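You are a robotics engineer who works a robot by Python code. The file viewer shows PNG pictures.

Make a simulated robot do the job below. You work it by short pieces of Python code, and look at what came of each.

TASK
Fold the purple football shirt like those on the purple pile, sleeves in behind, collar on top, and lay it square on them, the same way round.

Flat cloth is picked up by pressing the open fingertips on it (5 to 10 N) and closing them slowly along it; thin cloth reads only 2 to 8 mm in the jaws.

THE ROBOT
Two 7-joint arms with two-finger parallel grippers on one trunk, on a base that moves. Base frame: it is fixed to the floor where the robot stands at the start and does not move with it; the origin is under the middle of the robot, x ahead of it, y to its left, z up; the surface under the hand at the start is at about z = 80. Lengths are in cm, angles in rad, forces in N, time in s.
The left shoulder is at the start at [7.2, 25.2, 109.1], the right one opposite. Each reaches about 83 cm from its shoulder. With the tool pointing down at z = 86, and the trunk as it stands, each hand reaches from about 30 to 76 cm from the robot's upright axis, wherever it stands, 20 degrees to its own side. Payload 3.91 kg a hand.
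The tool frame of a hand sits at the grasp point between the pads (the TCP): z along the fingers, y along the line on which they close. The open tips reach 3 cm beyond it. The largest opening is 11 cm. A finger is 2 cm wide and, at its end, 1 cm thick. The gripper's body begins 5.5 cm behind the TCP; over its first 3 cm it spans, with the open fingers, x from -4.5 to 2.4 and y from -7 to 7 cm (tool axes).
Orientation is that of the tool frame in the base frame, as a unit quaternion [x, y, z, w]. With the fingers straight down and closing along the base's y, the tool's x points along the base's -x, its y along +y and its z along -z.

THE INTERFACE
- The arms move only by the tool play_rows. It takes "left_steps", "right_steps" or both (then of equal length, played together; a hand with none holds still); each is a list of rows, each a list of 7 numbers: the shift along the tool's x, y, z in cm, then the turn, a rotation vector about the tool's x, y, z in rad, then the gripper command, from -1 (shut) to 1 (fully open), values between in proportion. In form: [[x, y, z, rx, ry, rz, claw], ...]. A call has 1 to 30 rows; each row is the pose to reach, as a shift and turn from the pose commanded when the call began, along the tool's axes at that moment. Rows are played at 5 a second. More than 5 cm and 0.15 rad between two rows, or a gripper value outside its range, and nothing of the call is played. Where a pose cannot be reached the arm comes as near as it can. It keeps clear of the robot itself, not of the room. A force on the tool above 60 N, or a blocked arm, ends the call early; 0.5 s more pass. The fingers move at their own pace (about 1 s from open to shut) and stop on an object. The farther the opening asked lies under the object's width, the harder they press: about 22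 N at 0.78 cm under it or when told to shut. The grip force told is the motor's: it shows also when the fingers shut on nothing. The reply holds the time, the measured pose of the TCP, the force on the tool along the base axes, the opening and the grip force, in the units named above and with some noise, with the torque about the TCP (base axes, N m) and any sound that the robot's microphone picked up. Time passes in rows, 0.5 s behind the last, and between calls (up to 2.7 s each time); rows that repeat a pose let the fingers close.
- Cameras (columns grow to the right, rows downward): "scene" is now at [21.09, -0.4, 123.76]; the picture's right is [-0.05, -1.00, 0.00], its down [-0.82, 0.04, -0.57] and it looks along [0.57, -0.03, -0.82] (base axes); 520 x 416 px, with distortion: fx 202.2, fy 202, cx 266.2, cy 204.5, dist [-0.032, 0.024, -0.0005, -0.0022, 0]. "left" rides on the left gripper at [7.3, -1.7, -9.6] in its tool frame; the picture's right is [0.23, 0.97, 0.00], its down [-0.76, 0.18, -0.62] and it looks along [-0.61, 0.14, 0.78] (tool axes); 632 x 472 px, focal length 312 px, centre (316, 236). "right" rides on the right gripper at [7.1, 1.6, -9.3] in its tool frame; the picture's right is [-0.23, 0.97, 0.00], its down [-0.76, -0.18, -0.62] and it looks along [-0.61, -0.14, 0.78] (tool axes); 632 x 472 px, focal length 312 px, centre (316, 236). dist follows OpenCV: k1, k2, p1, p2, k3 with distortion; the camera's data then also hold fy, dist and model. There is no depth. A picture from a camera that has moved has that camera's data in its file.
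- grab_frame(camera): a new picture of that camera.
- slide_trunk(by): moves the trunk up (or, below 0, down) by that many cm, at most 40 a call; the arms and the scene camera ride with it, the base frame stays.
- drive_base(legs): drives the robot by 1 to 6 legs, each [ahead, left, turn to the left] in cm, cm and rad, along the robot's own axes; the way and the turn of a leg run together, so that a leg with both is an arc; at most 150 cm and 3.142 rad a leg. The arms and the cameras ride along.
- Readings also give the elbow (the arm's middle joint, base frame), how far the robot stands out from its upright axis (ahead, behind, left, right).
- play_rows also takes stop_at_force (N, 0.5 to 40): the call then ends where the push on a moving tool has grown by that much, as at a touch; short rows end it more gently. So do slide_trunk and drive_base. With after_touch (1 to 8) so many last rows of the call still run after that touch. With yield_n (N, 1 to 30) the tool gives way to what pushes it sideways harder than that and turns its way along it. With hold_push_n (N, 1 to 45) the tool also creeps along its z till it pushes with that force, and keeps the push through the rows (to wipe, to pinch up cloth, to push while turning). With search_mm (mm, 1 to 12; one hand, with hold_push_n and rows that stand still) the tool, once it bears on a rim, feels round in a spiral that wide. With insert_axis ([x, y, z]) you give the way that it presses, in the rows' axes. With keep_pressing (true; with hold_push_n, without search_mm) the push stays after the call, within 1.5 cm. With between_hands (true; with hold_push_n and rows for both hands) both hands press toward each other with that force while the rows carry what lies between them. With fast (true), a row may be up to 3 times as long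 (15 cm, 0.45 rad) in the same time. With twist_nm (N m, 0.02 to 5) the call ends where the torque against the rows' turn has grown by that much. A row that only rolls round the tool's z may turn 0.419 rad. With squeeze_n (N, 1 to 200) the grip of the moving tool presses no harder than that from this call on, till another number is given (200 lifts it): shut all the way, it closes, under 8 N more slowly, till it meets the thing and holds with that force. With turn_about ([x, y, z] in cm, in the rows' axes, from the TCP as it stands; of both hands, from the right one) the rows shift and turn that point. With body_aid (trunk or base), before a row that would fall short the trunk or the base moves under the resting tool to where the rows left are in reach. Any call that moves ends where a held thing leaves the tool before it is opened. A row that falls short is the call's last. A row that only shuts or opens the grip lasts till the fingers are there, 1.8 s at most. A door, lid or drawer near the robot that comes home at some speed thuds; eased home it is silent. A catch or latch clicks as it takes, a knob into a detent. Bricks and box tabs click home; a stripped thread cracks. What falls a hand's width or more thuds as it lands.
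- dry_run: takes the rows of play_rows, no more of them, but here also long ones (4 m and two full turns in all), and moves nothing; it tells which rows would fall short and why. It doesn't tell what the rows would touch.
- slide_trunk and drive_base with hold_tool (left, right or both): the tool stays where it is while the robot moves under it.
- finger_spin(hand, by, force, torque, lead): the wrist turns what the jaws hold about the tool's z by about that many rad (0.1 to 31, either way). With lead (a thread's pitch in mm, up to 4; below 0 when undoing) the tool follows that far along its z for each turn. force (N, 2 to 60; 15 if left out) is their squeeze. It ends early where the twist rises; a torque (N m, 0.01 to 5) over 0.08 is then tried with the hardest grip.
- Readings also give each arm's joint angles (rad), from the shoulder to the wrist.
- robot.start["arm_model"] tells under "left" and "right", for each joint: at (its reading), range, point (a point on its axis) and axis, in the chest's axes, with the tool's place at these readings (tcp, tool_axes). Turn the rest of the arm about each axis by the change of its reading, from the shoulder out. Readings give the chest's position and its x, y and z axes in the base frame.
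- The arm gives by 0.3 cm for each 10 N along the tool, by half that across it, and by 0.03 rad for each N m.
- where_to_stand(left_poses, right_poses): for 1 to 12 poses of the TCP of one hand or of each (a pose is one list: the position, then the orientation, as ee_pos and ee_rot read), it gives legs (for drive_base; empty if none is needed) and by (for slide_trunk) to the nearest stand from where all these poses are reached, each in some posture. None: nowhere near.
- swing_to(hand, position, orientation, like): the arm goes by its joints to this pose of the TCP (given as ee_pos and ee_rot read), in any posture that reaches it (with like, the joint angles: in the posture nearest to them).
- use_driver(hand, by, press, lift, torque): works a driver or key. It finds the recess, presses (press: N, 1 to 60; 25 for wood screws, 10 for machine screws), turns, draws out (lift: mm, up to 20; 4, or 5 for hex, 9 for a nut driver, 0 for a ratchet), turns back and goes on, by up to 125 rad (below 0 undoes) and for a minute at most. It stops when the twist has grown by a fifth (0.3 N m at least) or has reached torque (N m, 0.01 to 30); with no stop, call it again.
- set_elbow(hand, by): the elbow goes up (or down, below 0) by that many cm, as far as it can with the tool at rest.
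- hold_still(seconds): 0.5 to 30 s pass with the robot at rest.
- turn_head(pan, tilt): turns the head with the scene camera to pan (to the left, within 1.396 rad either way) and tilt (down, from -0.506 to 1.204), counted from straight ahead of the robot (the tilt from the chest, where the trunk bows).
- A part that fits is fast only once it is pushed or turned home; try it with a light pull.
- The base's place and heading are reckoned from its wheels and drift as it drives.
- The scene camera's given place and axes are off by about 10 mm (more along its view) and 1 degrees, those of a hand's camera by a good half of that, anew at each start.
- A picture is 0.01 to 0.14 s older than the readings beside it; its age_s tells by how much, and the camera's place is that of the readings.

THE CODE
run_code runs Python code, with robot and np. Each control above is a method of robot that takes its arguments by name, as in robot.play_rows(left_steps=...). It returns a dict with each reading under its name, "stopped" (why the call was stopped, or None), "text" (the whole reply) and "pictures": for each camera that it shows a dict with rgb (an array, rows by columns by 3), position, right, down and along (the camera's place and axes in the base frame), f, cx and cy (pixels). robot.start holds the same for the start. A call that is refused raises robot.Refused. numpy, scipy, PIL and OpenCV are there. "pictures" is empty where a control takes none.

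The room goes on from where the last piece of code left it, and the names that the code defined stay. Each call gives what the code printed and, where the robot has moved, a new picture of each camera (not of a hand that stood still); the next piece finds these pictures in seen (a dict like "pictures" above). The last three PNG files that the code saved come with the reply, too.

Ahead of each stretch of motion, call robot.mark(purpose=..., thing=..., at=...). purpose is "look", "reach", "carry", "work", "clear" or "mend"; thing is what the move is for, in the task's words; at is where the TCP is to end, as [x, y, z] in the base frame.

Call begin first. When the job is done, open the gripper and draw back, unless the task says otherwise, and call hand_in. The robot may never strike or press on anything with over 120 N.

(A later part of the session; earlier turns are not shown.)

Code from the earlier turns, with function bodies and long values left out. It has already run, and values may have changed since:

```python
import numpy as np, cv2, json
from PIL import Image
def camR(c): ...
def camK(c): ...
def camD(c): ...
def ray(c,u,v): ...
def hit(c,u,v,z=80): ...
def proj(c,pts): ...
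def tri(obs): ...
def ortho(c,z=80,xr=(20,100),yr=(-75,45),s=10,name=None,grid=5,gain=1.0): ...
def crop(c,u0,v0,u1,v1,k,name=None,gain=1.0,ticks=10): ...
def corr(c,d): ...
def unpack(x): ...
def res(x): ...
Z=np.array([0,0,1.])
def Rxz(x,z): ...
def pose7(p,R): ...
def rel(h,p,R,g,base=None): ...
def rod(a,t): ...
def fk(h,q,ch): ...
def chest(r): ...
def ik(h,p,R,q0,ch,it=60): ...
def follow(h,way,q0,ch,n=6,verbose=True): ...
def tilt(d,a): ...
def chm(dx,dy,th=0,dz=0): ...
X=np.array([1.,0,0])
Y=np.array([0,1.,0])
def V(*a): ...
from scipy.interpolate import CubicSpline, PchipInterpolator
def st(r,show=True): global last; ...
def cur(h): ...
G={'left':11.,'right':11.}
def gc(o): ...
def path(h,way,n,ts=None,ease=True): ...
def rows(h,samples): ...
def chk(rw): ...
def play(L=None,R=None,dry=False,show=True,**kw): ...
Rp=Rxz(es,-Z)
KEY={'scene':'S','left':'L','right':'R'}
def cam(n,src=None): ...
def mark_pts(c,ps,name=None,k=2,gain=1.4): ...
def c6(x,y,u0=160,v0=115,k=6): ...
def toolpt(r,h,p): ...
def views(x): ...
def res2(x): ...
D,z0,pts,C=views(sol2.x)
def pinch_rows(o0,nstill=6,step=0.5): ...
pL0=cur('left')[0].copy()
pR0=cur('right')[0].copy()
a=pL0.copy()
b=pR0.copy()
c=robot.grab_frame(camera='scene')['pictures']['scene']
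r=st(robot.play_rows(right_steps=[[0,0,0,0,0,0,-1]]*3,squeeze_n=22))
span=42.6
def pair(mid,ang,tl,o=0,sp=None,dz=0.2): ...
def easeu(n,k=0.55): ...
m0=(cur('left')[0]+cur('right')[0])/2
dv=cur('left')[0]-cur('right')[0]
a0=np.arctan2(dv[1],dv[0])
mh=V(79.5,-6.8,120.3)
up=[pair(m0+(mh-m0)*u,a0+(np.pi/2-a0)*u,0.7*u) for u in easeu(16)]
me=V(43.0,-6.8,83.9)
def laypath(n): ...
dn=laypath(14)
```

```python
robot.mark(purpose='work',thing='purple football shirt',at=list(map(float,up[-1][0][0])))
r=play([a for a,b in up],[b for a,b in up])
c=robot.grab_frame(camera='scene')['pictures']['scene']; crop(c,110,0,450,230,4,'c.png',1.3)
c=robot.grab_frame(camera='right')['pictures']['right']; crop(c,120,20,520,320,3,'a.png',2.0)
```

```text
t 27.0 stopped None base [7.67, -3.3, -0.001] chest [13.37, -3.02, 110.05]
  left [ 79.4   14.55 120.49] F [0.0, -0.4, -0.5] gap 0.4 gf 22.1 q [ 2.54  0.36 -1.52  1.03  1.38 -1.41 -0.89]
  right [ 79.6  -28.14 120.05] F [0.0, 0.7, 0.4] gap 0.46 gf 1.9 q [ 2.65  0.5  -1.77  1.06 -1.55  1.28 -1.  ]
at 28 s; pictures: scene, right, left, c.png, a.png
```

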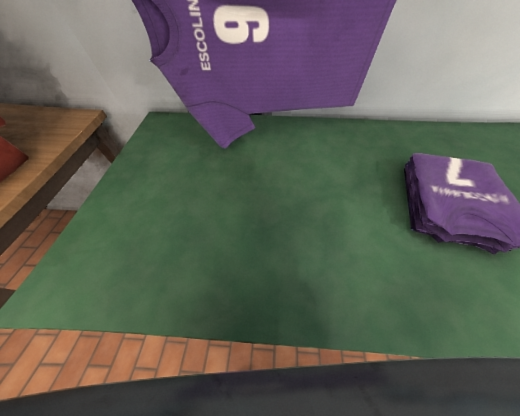

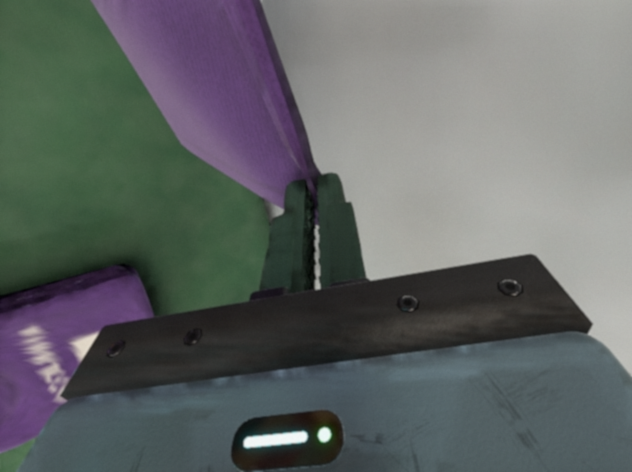

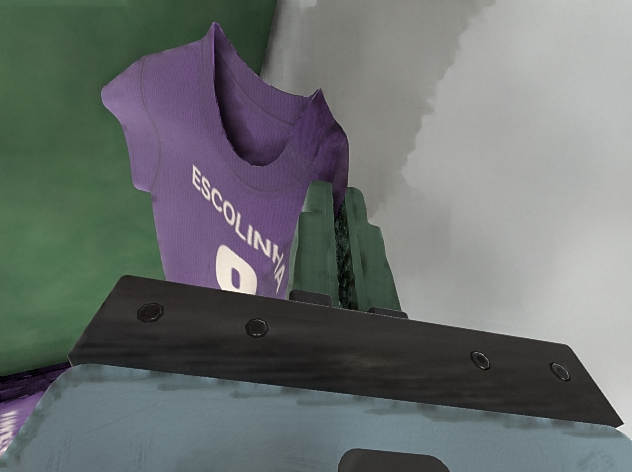

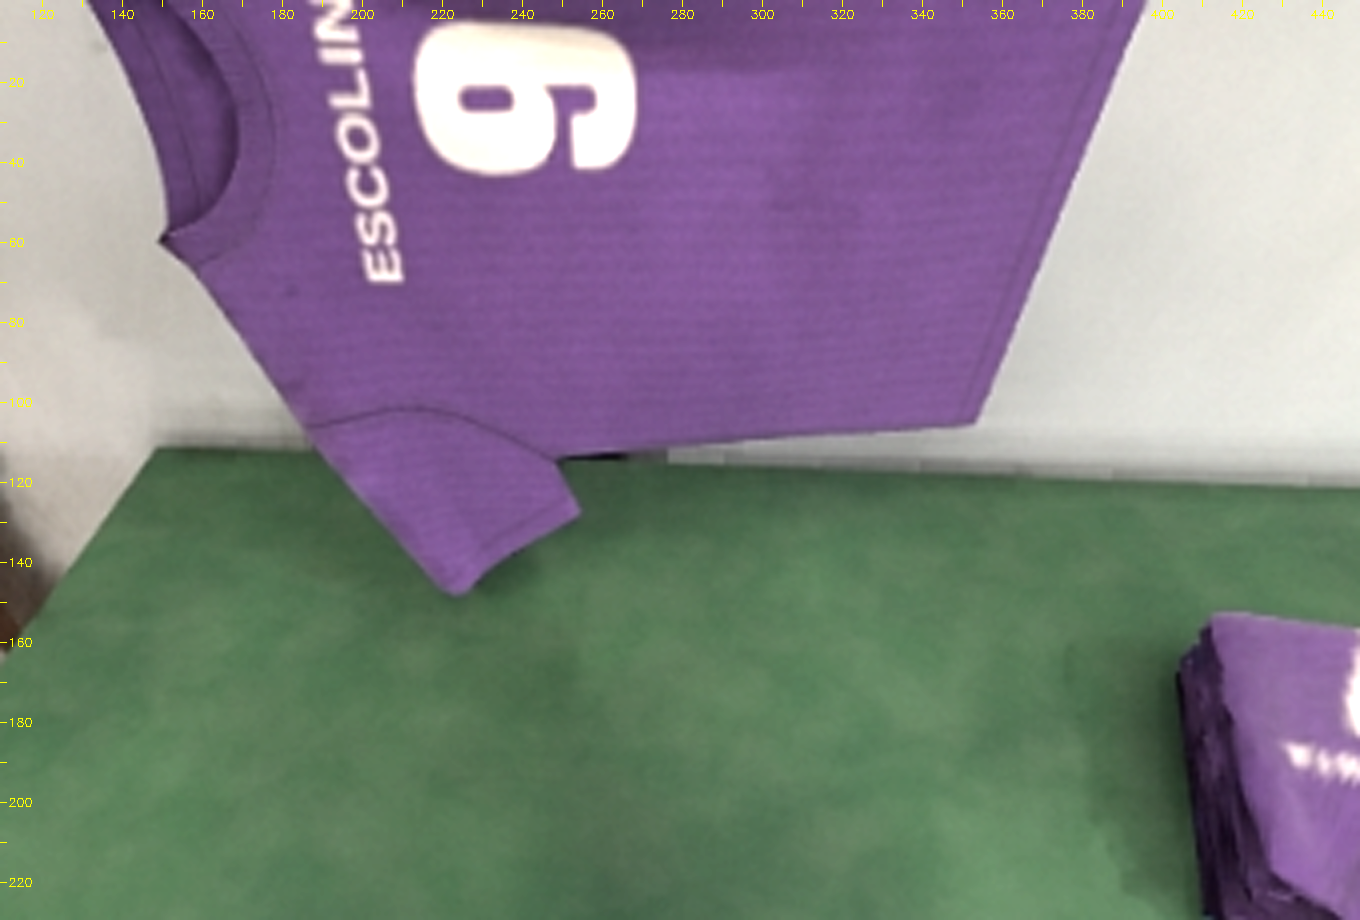

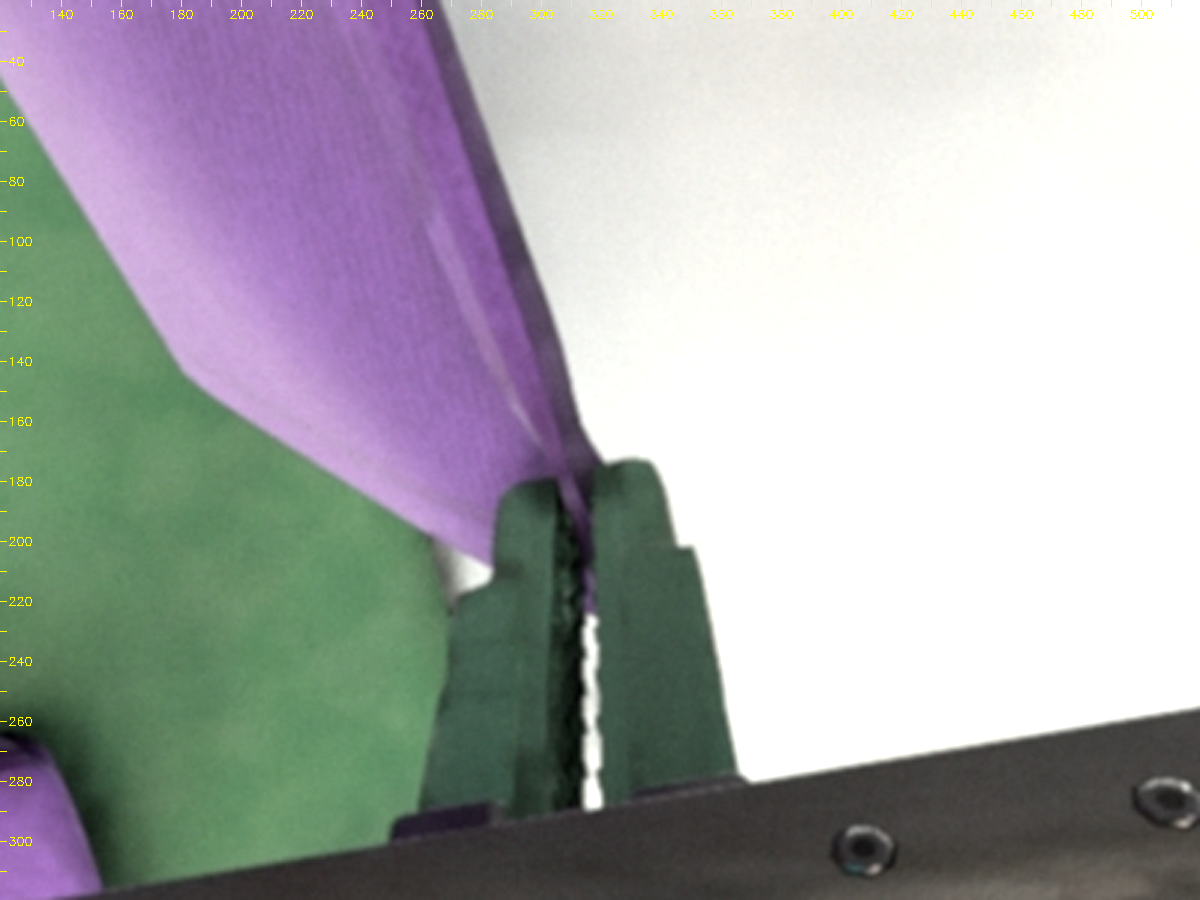

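```python
P3={n:robot.grab_frame(camera=n)['pictures'][n] for n in KEY}
cs,cl=cam('scene',P3),cam('left',P3)
print('tip',tri([(cs,223.5,148),(cl,101,93)]))
print('cuff low',tri([(cs,254.5,127),(cl,135,187)]))
print('shoulder',tri([(cs,186,106),(cl,145,55)]))
print('collar',tri([(cs,149,60),(cl,214,21)]))
crop(P3['left'],80,0,400,300,4,'a.png',1.5)
me=V(43.3,-6.8,83.8)
def laypath(n):
    out=[]
    for u in easeu(n,0.5):
        b=2.2*np.sin(np.pi*u)
        out.append(pair(mh+(me-mh)*u+V(-b,0,b)*0.7,np.pi/2,np.interp(u,[0,.5,1],[0.7,0.5,0.08])))
    return out
dn=laypath(24)
t=play([a for a,b in dn],[b for a,b in dn],dry=True)
```

```text
tip (array([79.06,  7.13, 81.76]), [0.26473233512686906, 0.2647323351268794])
cuff low (array([79.93, -2.44, 87.82]), [0.1402665397488118, 0.14026653974882022])
shoulder (array([80.6 , 14.55, 94.25]), [0.13850487565053207, 0.13850487565051509])
collar (array([ 81.89,  19.33, 104.04]), [0.22274502138435653, 0.2227450213843592])
{'left_steps': (np.float64(2.75), np.float64(0.045)), 'right_steps': (np.float64(2.75), np.float64(0.045))}
every row is in reach
at 28 s; pictures: scene, a.png
```

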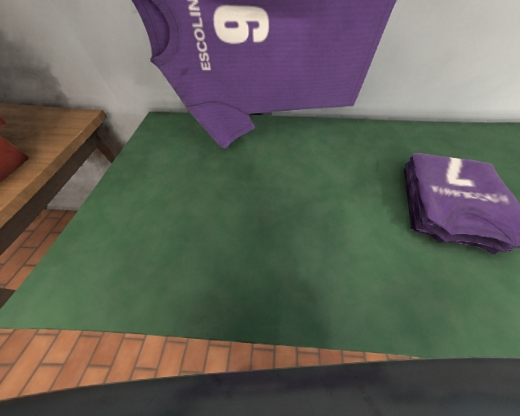

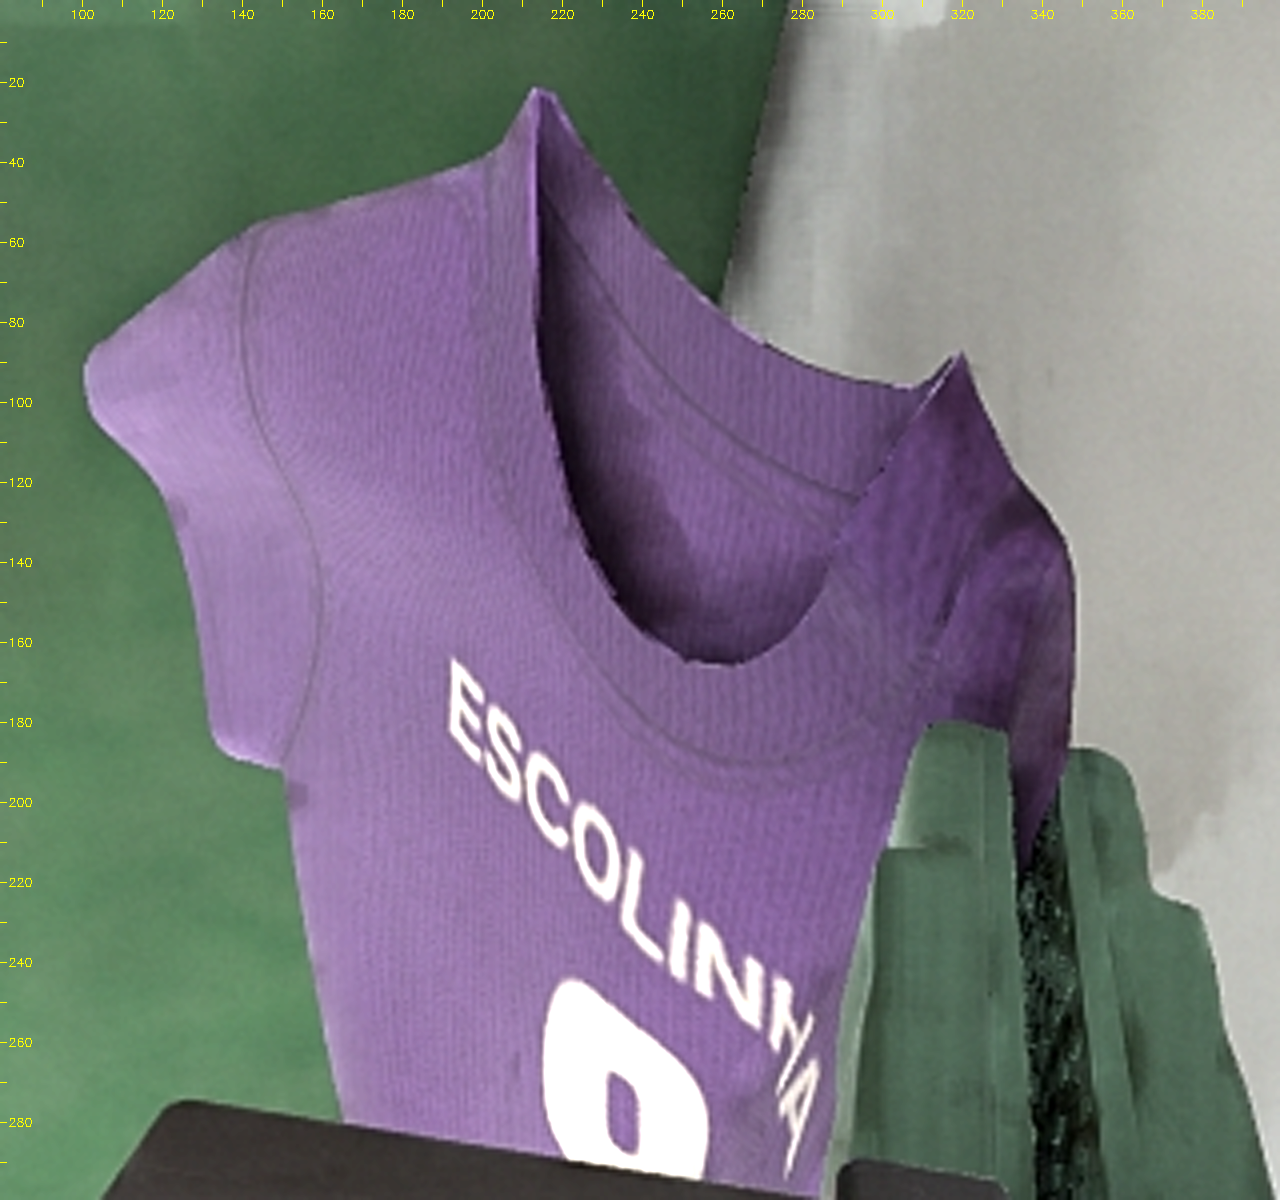

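```python
Fw=np.array([(81.4,118.0,.7),(82.6,115.8,.72),(77.3,114.3,.7),(71,110.5,.66),(60,100,.52),(50.5,89.8,.3),(45.5,83.6,.15),(43.5,80.8,.08)])
d=np.linalg.norm(np.diff(Fw[:,:2],axis=0),axis=1); d[0]*=1.4; tt=np.r_[0,np.cumsum(d)]/d.sum(); f=PchipInterpolator(tt,Fw)
dn=[]
for u in easeu(27,0.4):
    x,z,tl=f(min(u,1)); dn.append(pair(V(x-3*np.sin(tl),-6.8,z+3*np.cos(tl)),np.pi/2,tl))
t=play([a for a,b in dn],[b for a,b in dn],dry=True)
if 'every row' in t:
    robot.mark(purpose='work',thing='purple football shirt',at=list(map(float,dn[-1][0][0])))
    r=play([a for a,b in dn],[b for a,b in dn])
    ortho(cam('scene'),z0,(25,95),(-45,35),14,'c.png',gain=1.3)
```

```text
{'left_steps': (np.float64(2.53), np.float64(0.041)), 'right_steps': (np.float64(2.53), np.float64(0.041))}
every row is in reach
t 34.1 stopped None base [7.68, -3.3, -0.001] chest [13.35, -3.04, 110.15]
  left [43.22 14.38 84.12] F [0.1, -0.1, 0.0] gap 0.4 gf 21.8 q [ 2.09  0.83 -1.8   2.42  1.31 -1.42  0.04]
  right [ 43.29 -28.15  83.68] F [0.4, 0.2, 1.0] gap 0.46 gf 2.7 q [ 2.26  1.1  -2.01  2.45 -1.84  1.3  -0.19]
at 34 s; pictures: scene, right, left, c.png
```

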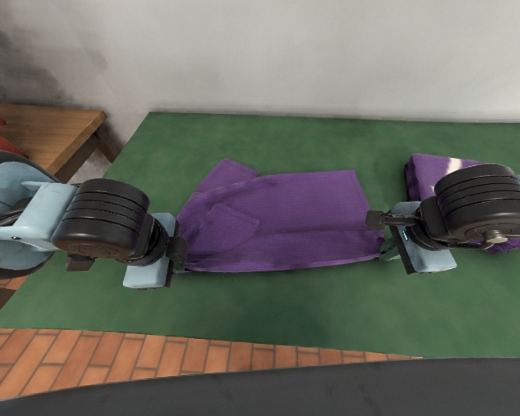

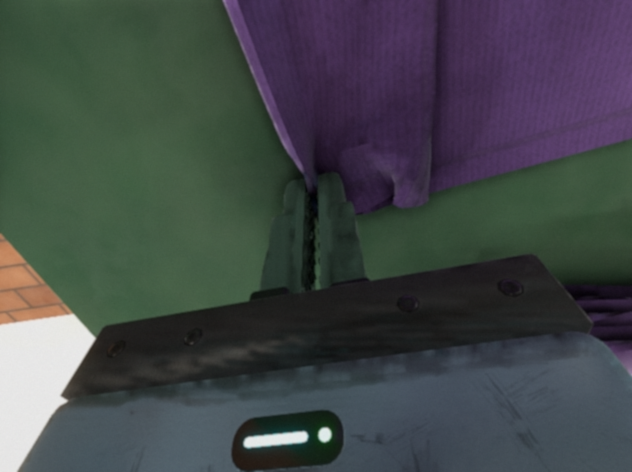

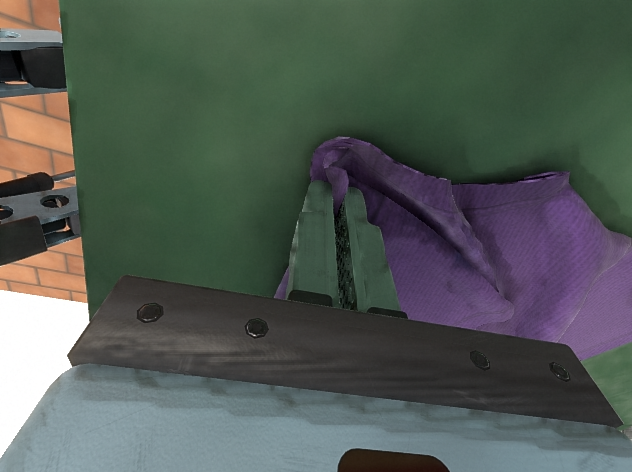

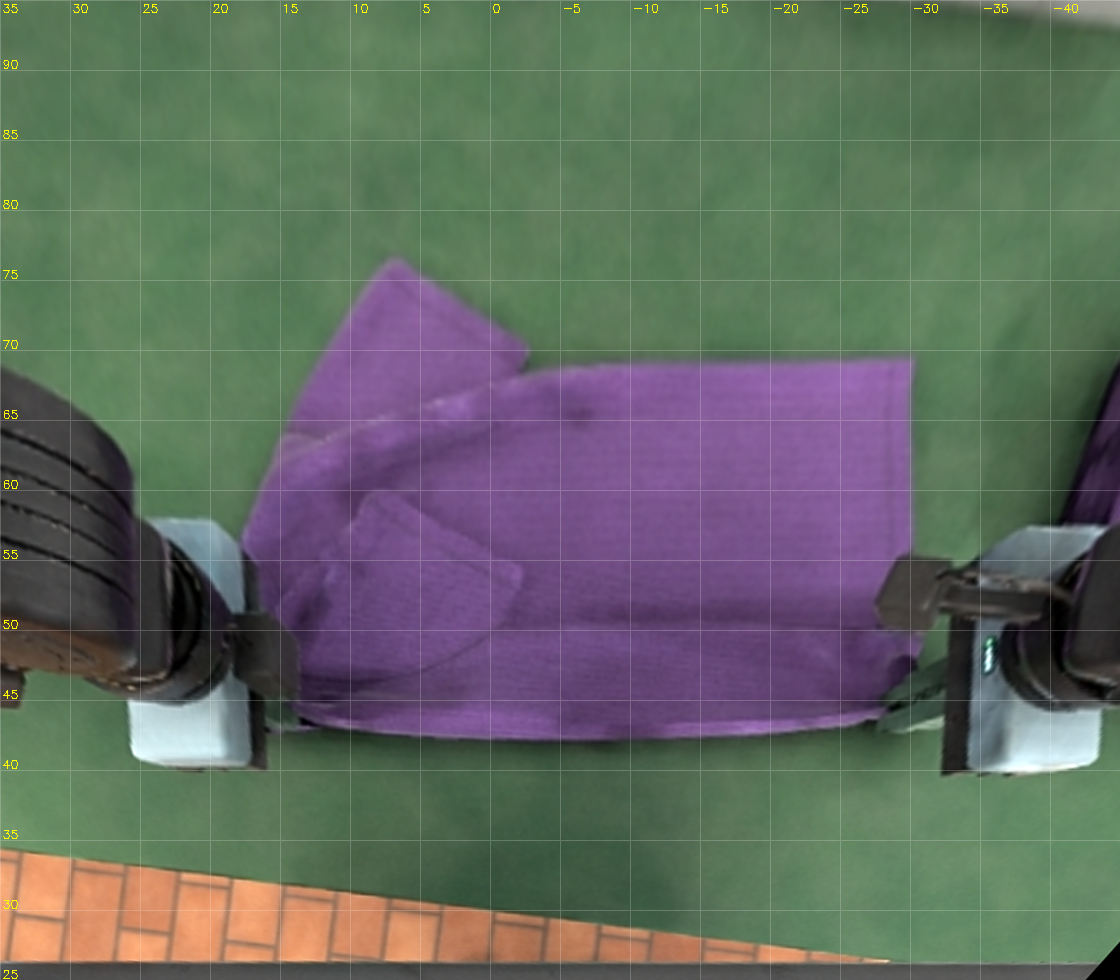

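```python
P4={n:robot.grab_frame(camera=n)['pictures'][n] for n in KEY}
crop(P4['left'],270,110,632,380,4,'a.png',1.6)
crop(P4['right'],220,0,520,240,4,'b.png',2.0)
crop(P4['scene'],160,145,400,285,6,'c.png',1.5)
```

```text
at 34 s; pictures: a.png, b.png, c.png
```

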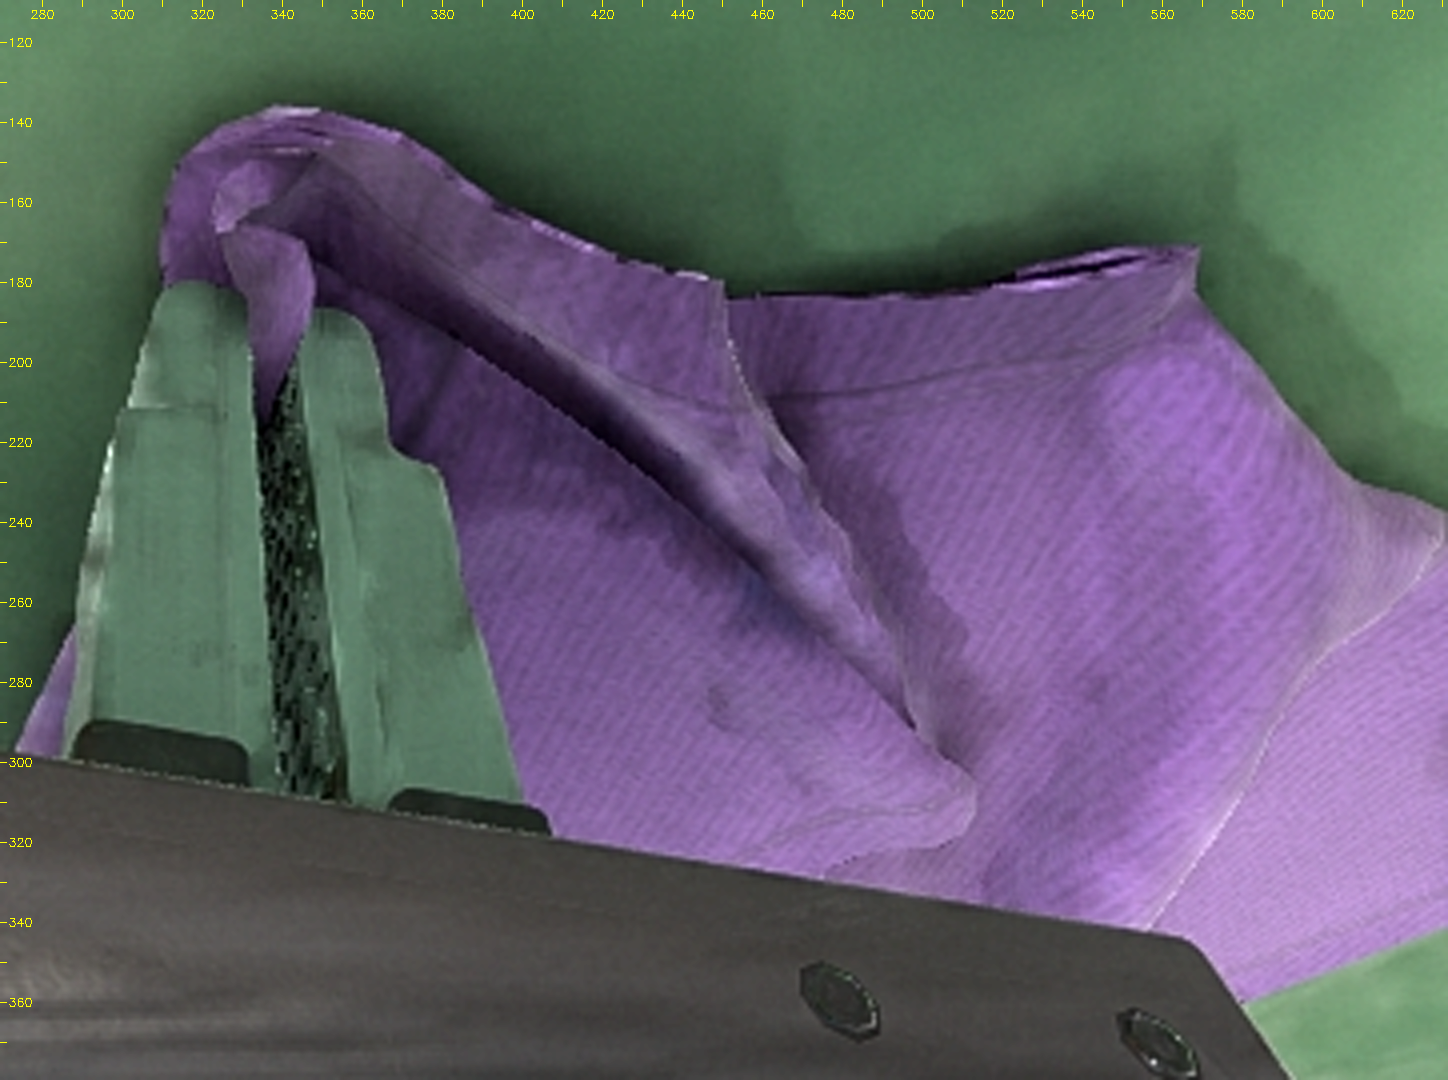

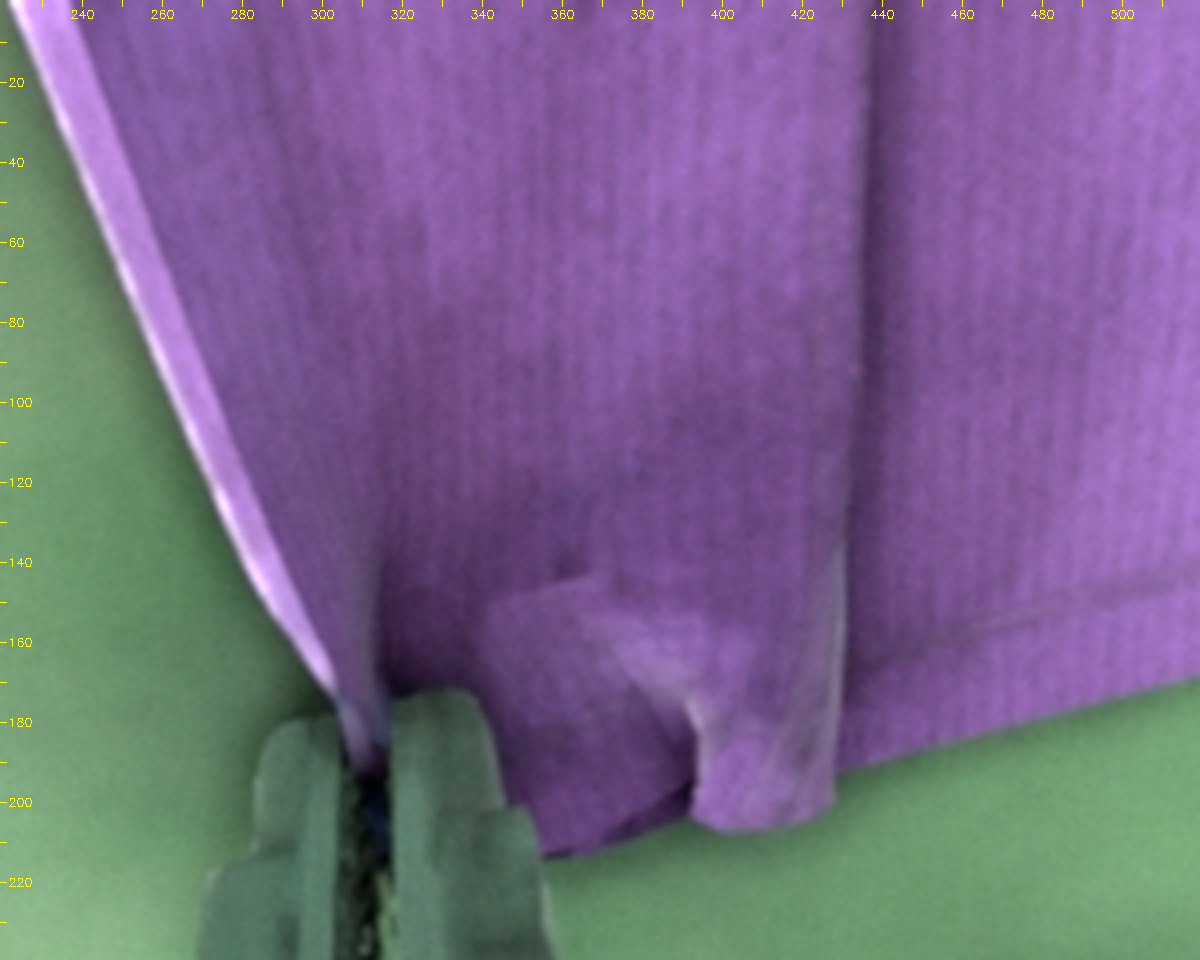

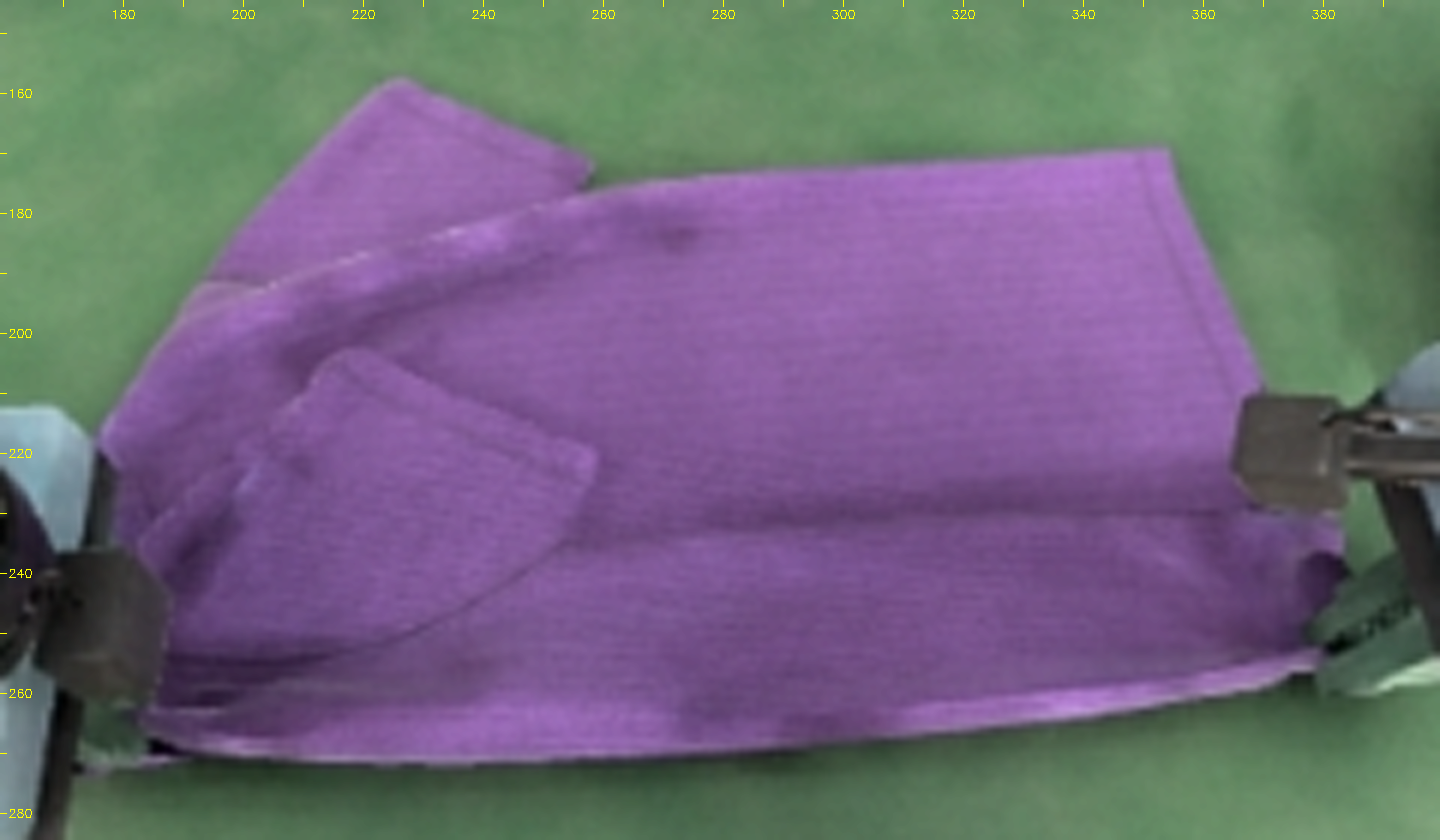

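```python
Rv=Rxz(Y,-Z)
pa,Ra=cur('left'); pb,Rb=cur('right')
robot.mark(purpose='clear',thing='purple football shirt',at=list(map(float,pa+7*Z)))
r=play([(pa,Ra,1.6),(pa+.1*Z,Ra,3.2),(pa+.6*Z,Ra,4),(pa+2*Z,Ra,4.5),(pa+4.5*Z,Ra,4.5),(pa+7*Z+.5*X,Ra,4.5)],
       [(pb,Rb,1.6),(pb+.1*Z,Rb,3.2),(pb+.6*Z,Rb,4),(pb+2*Z,Rb,4.5),(pb+4.5*Z,Rb,4.5),(pb+7*Z+.5*X,Rb,4.5)],squeeze_n=200)
hl=V(72.5,5.8,88.5); hr=V(67.5,-28,88.5)
robot.mark(purpose='reach',thing='purple football shirt',at=list(map(float,hl)))
r=play(path('left',[(V(58,10,93),Rv,4.5),(hl,Rv,4.5)],11),path('right',[(V(55,-28,92),Rv,4.5),(hr,Rv,4.5)],11))
P5={n:robot.grab_frame(camera=n)['pictures'][n] for n in KEY}
ortho(cam('scene',P5),z0,(30,85),(-40,30),18,'c.png',gain=1.4)
```

```text
t 36.1 stopped None base [7.67, -3.3, -0.001] chest [13.36, -3.05, 110.1]
  left [43.65 14.37 91.09] F [0.0, 0.0, -0.2] gap 4.45 gf 0.1 q [ 2.25  0.84 -1.69  2.42  1.55 -1.49  0.01]
  right [ 43.72 -28.12  90.62] F [0.0, 0.2, 0.0] gap 4.54 gf 0.2 q [ 2.43  1.11 -1.92  2.46 -1.59  1.41 -0.24]
t 38.8 stopped None base [7.67, -3.3, -0.001] chest [13.32, -3.02, 110.22]
  left [72.53  5.69 88.58] F [-0.1, 0.2, 0.0] gap 4.45 gf 0.1 q [ 2.11  0.18 -1.66  0.95  1.64 -1.5  -0.81]
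  right [ 67.54 -27.85  88.47] F [-0.2, 0.0, 0.3] gap 4.54 gf 0.1 q [ 2.25  0.65 -1.86  1.42 -1.42  1.39 -0.84]
at 39 s; pictures: scene, right, left, c.png
```

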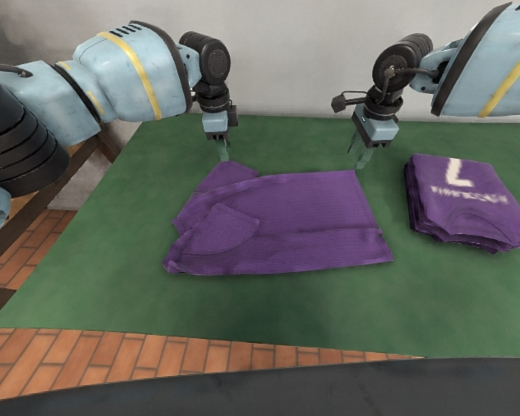

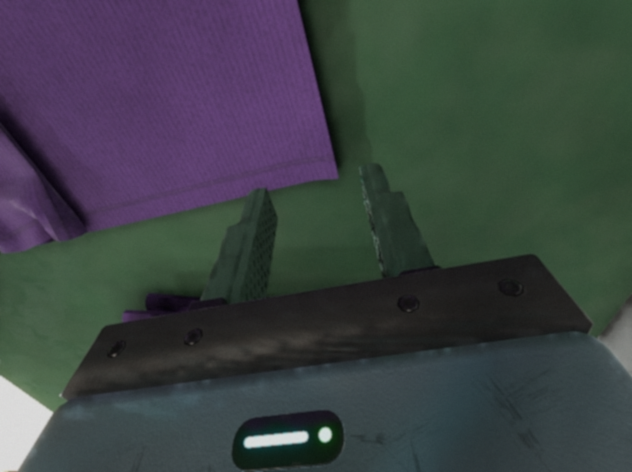

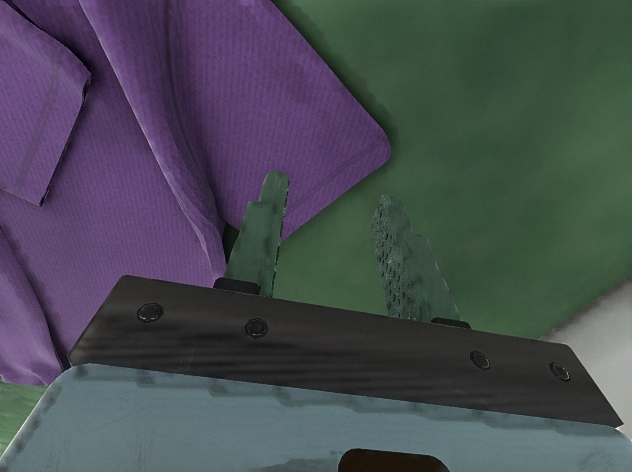

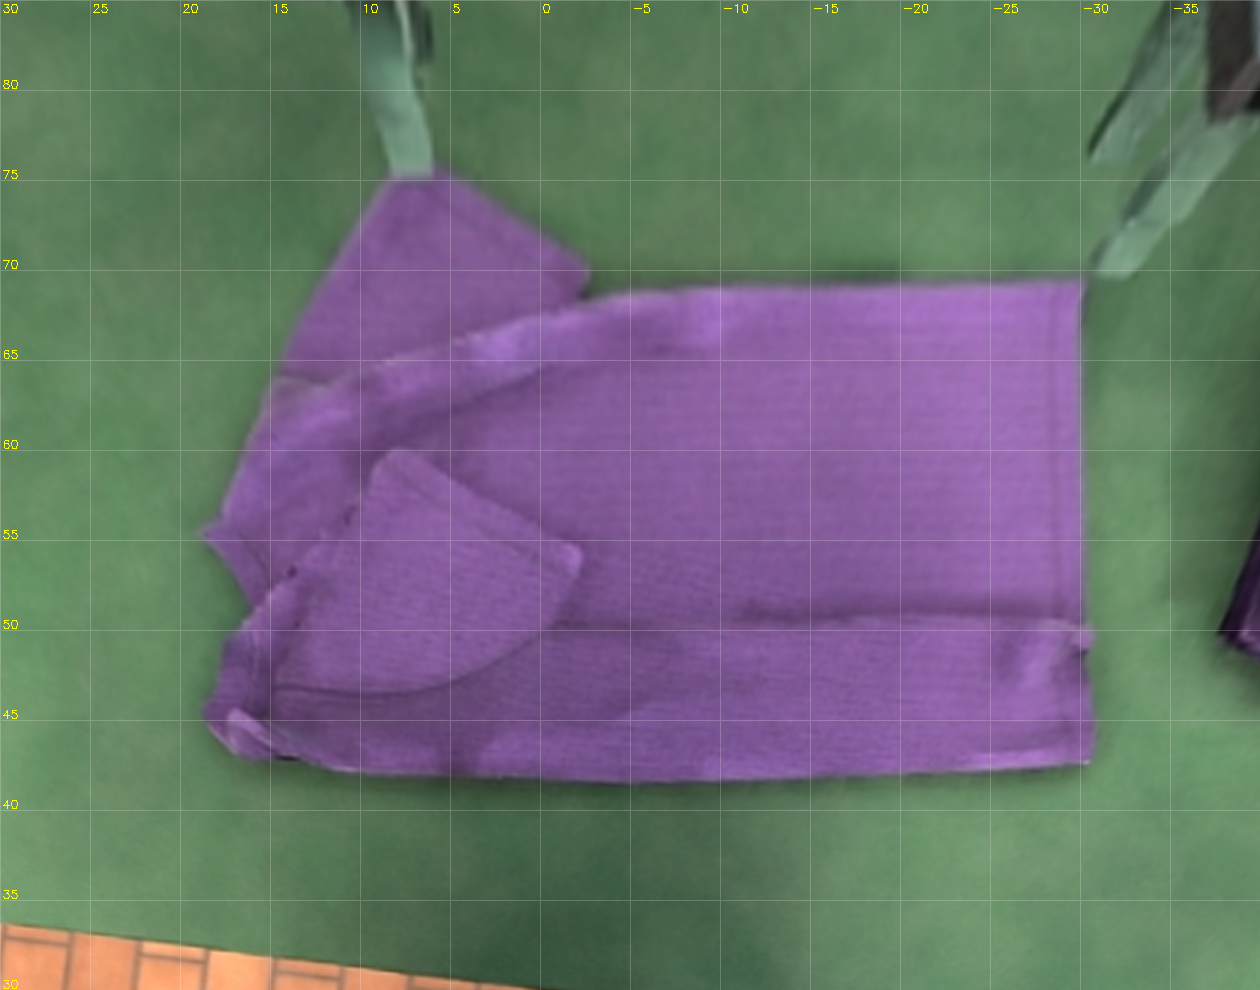

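```python
cl,cs,cr=cam('left',P5),cam('scene',P5),cam('right',P5)
crop(P5['left'],0,0,420,400,3,'a.png',1.6)
crop(P5['scene'],150,145,300,290,8,'b.png',1.5)
Image.fromarray(np.hstack([ortho(cl,z0,(50,82),(-15,18),20,gain=1.5),ortho(cr,z0,(45,77),(-38,-12),20,gain=1.9)])).save('c.png')
print('tip',hit(cl,391,148,z0),'cuff low',hit(cl,254,262,z0),'hem corner',hit(cr,338,179,z0), 'flap edge',hit(cr,85,233,z0+.5))
```

```text
tip [76.14  6.84 80.05] cuff low [68.98 -4.81 80.05] hem corner [ 68.61 -30.2   80.05] flap edge [ 49.52 -30.02  80.55]
at 39 s; pictures: a.png, b.png, c.png
```

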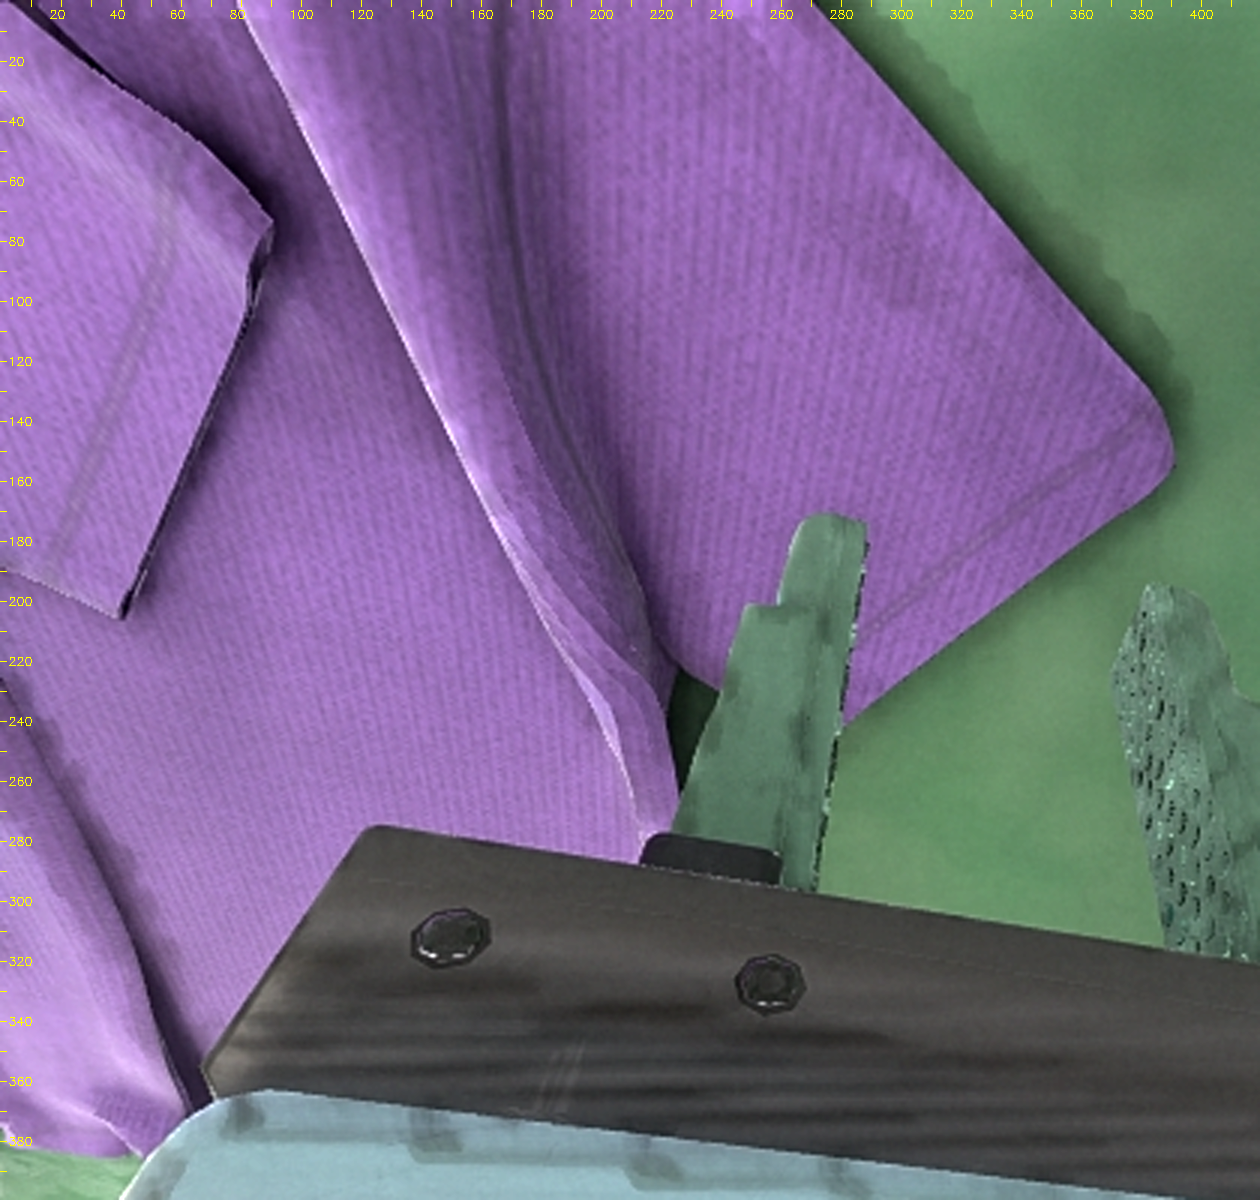

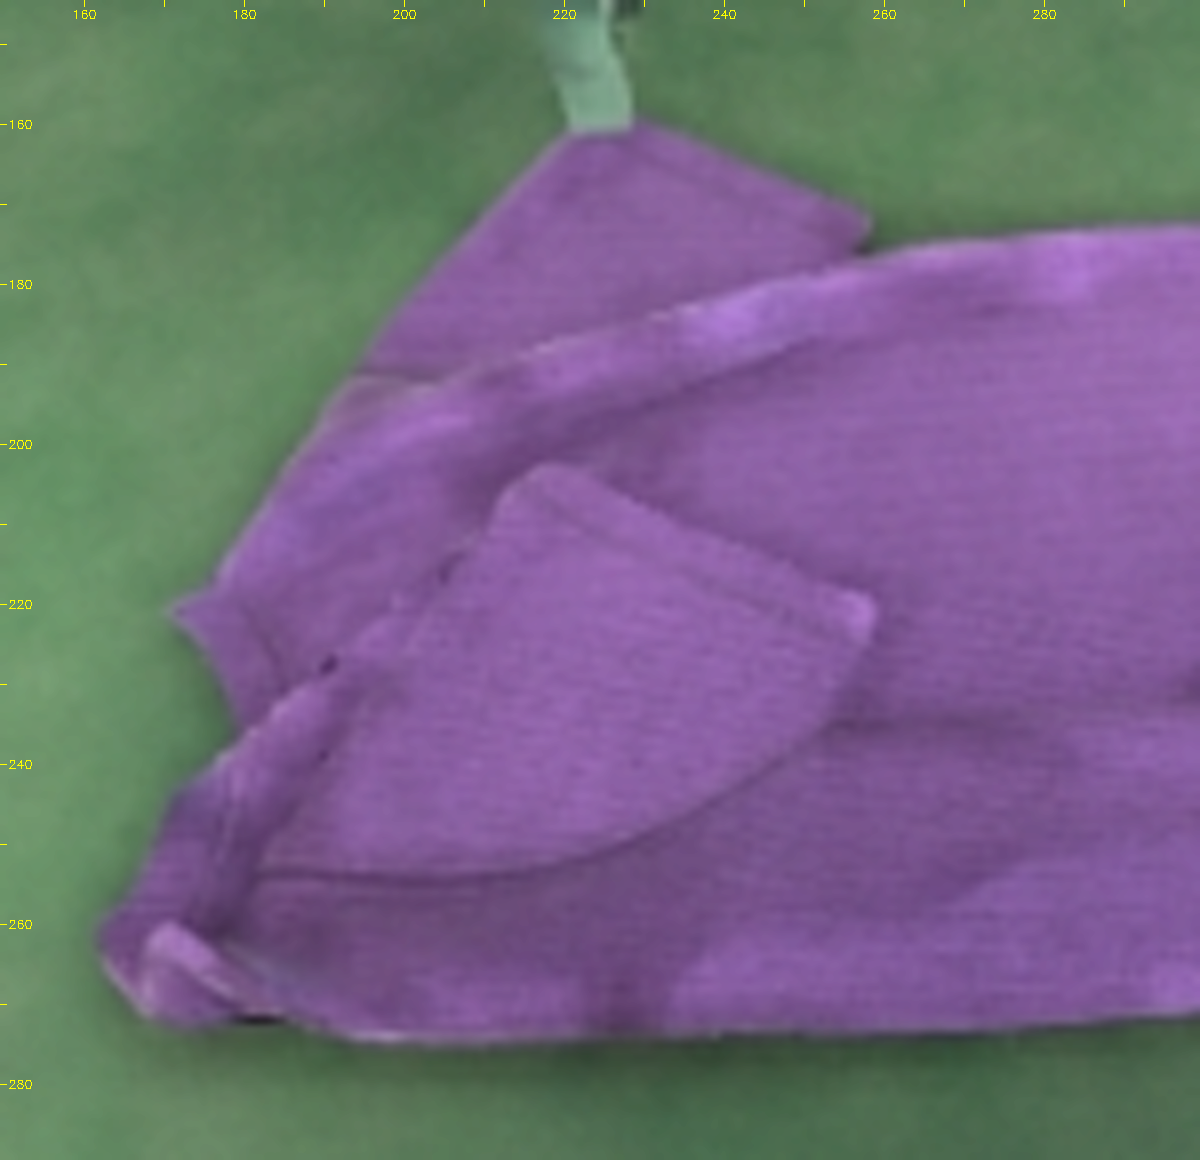

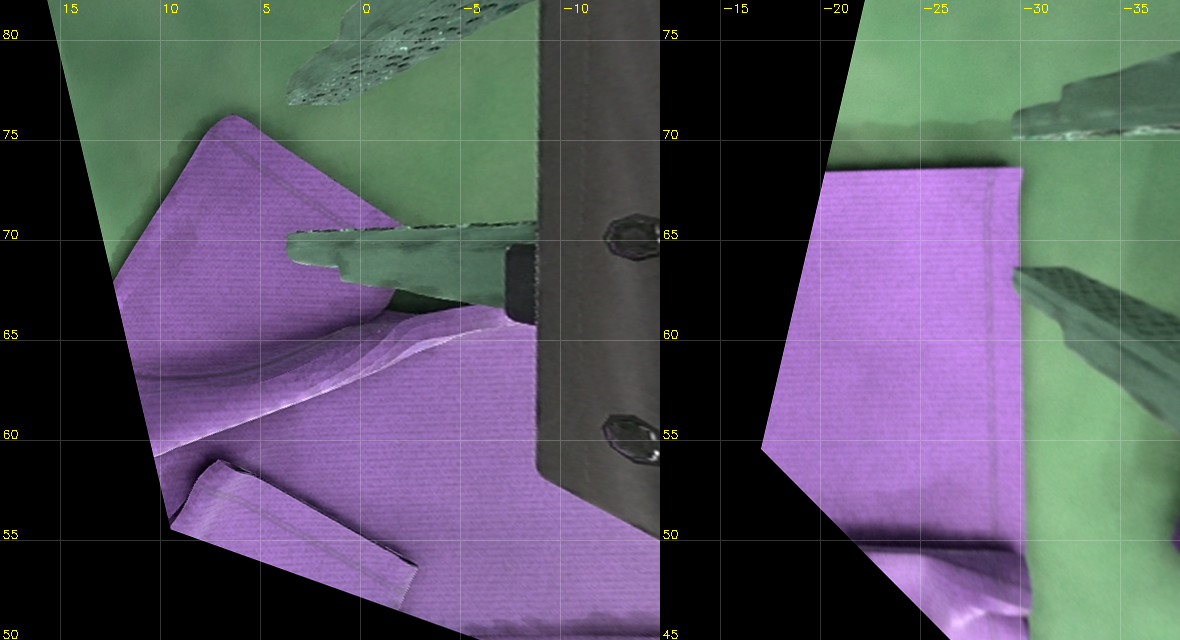

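```python
gL=V(72.5,6.0,83.4); gR=V(66.45,-28.4,83.1)
robot.mark(purpose='reach',thing='purple football shirt',at=list(map(float,gL)))
r=play(path('left',[(gL,Rv,4.2)],6),path('right',[(gR,Rv,3.0)],6))
ol=[4.2]*4+[3.5,3.5,2.8,2.8,2.1,2.1,1.4,1.4,0.8,0.8,0,0,0,0]
orr=[3.0]*4+[3.0,3.0,2.3,2.3,1.6,1.6,0.9,0.9,0.9,0.9,0,0,0,0]
orr=[3.0]*8+[2.3,2.3,1.6,1.6,0.9,0.9,0,0,0,0]
rl=[[0,0,0,0,0,0,gc(o)] for o in ol]
rr=[[0,-(3.0-max(o,0.4))/2,0,0,0,0,gc(o)] for o in orr]
r=st(robot.play_rows(left_steps=rl,right_steps=rr,hold_push_n=7)); G['left']=G['right']=0
P6={n:robot.grab_frame(camera=n)['pictures'][n] for n in KEY}
ortho(cam('scene',P6),z0,(30,85),(-40,30),18,'c.png',gain=1.4)
```

```text
t 40.9 stopped None base [7.68, -3.3, -0.001] chest [13.34, -3.03, 110.22]
  left [72.54  6.02 83.46] F [0.0, -0.2, 0.0] gap 4.16 gf 0.0 q [ 2.03  0.17 -1.67  0.93  1.58 -1.44 -0.81]
  right [ 66.47 -28.42  83.15] F [0.0, -0.1, 0.2] gap 2.96 gf 0.1 q [ 2.17  0.67 -1.89  1.45 -1.49  1.3  -0.81]
t 45.2 stopped None base [7.68, -3.3, -0.001] chest [13.27, -3.0, 110.2]
  left [72.53  6.   83.19] F [-0.1, -1.1, 6.0] gap 0.34 gf 22.5 q [ 2.02  0.16 -1.67  0.91  1.57 -1.44 -0.81]
  right [ 65.25 -28.45  82.77] F [2.0, 0.6, 7.2] gap 0.25 gf 17.3 q [ 2.16  0.69 -1.89  1.51 -1.51  1.29 -0.77]
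at 45 s; pictures: scene, right, left, c.png
```

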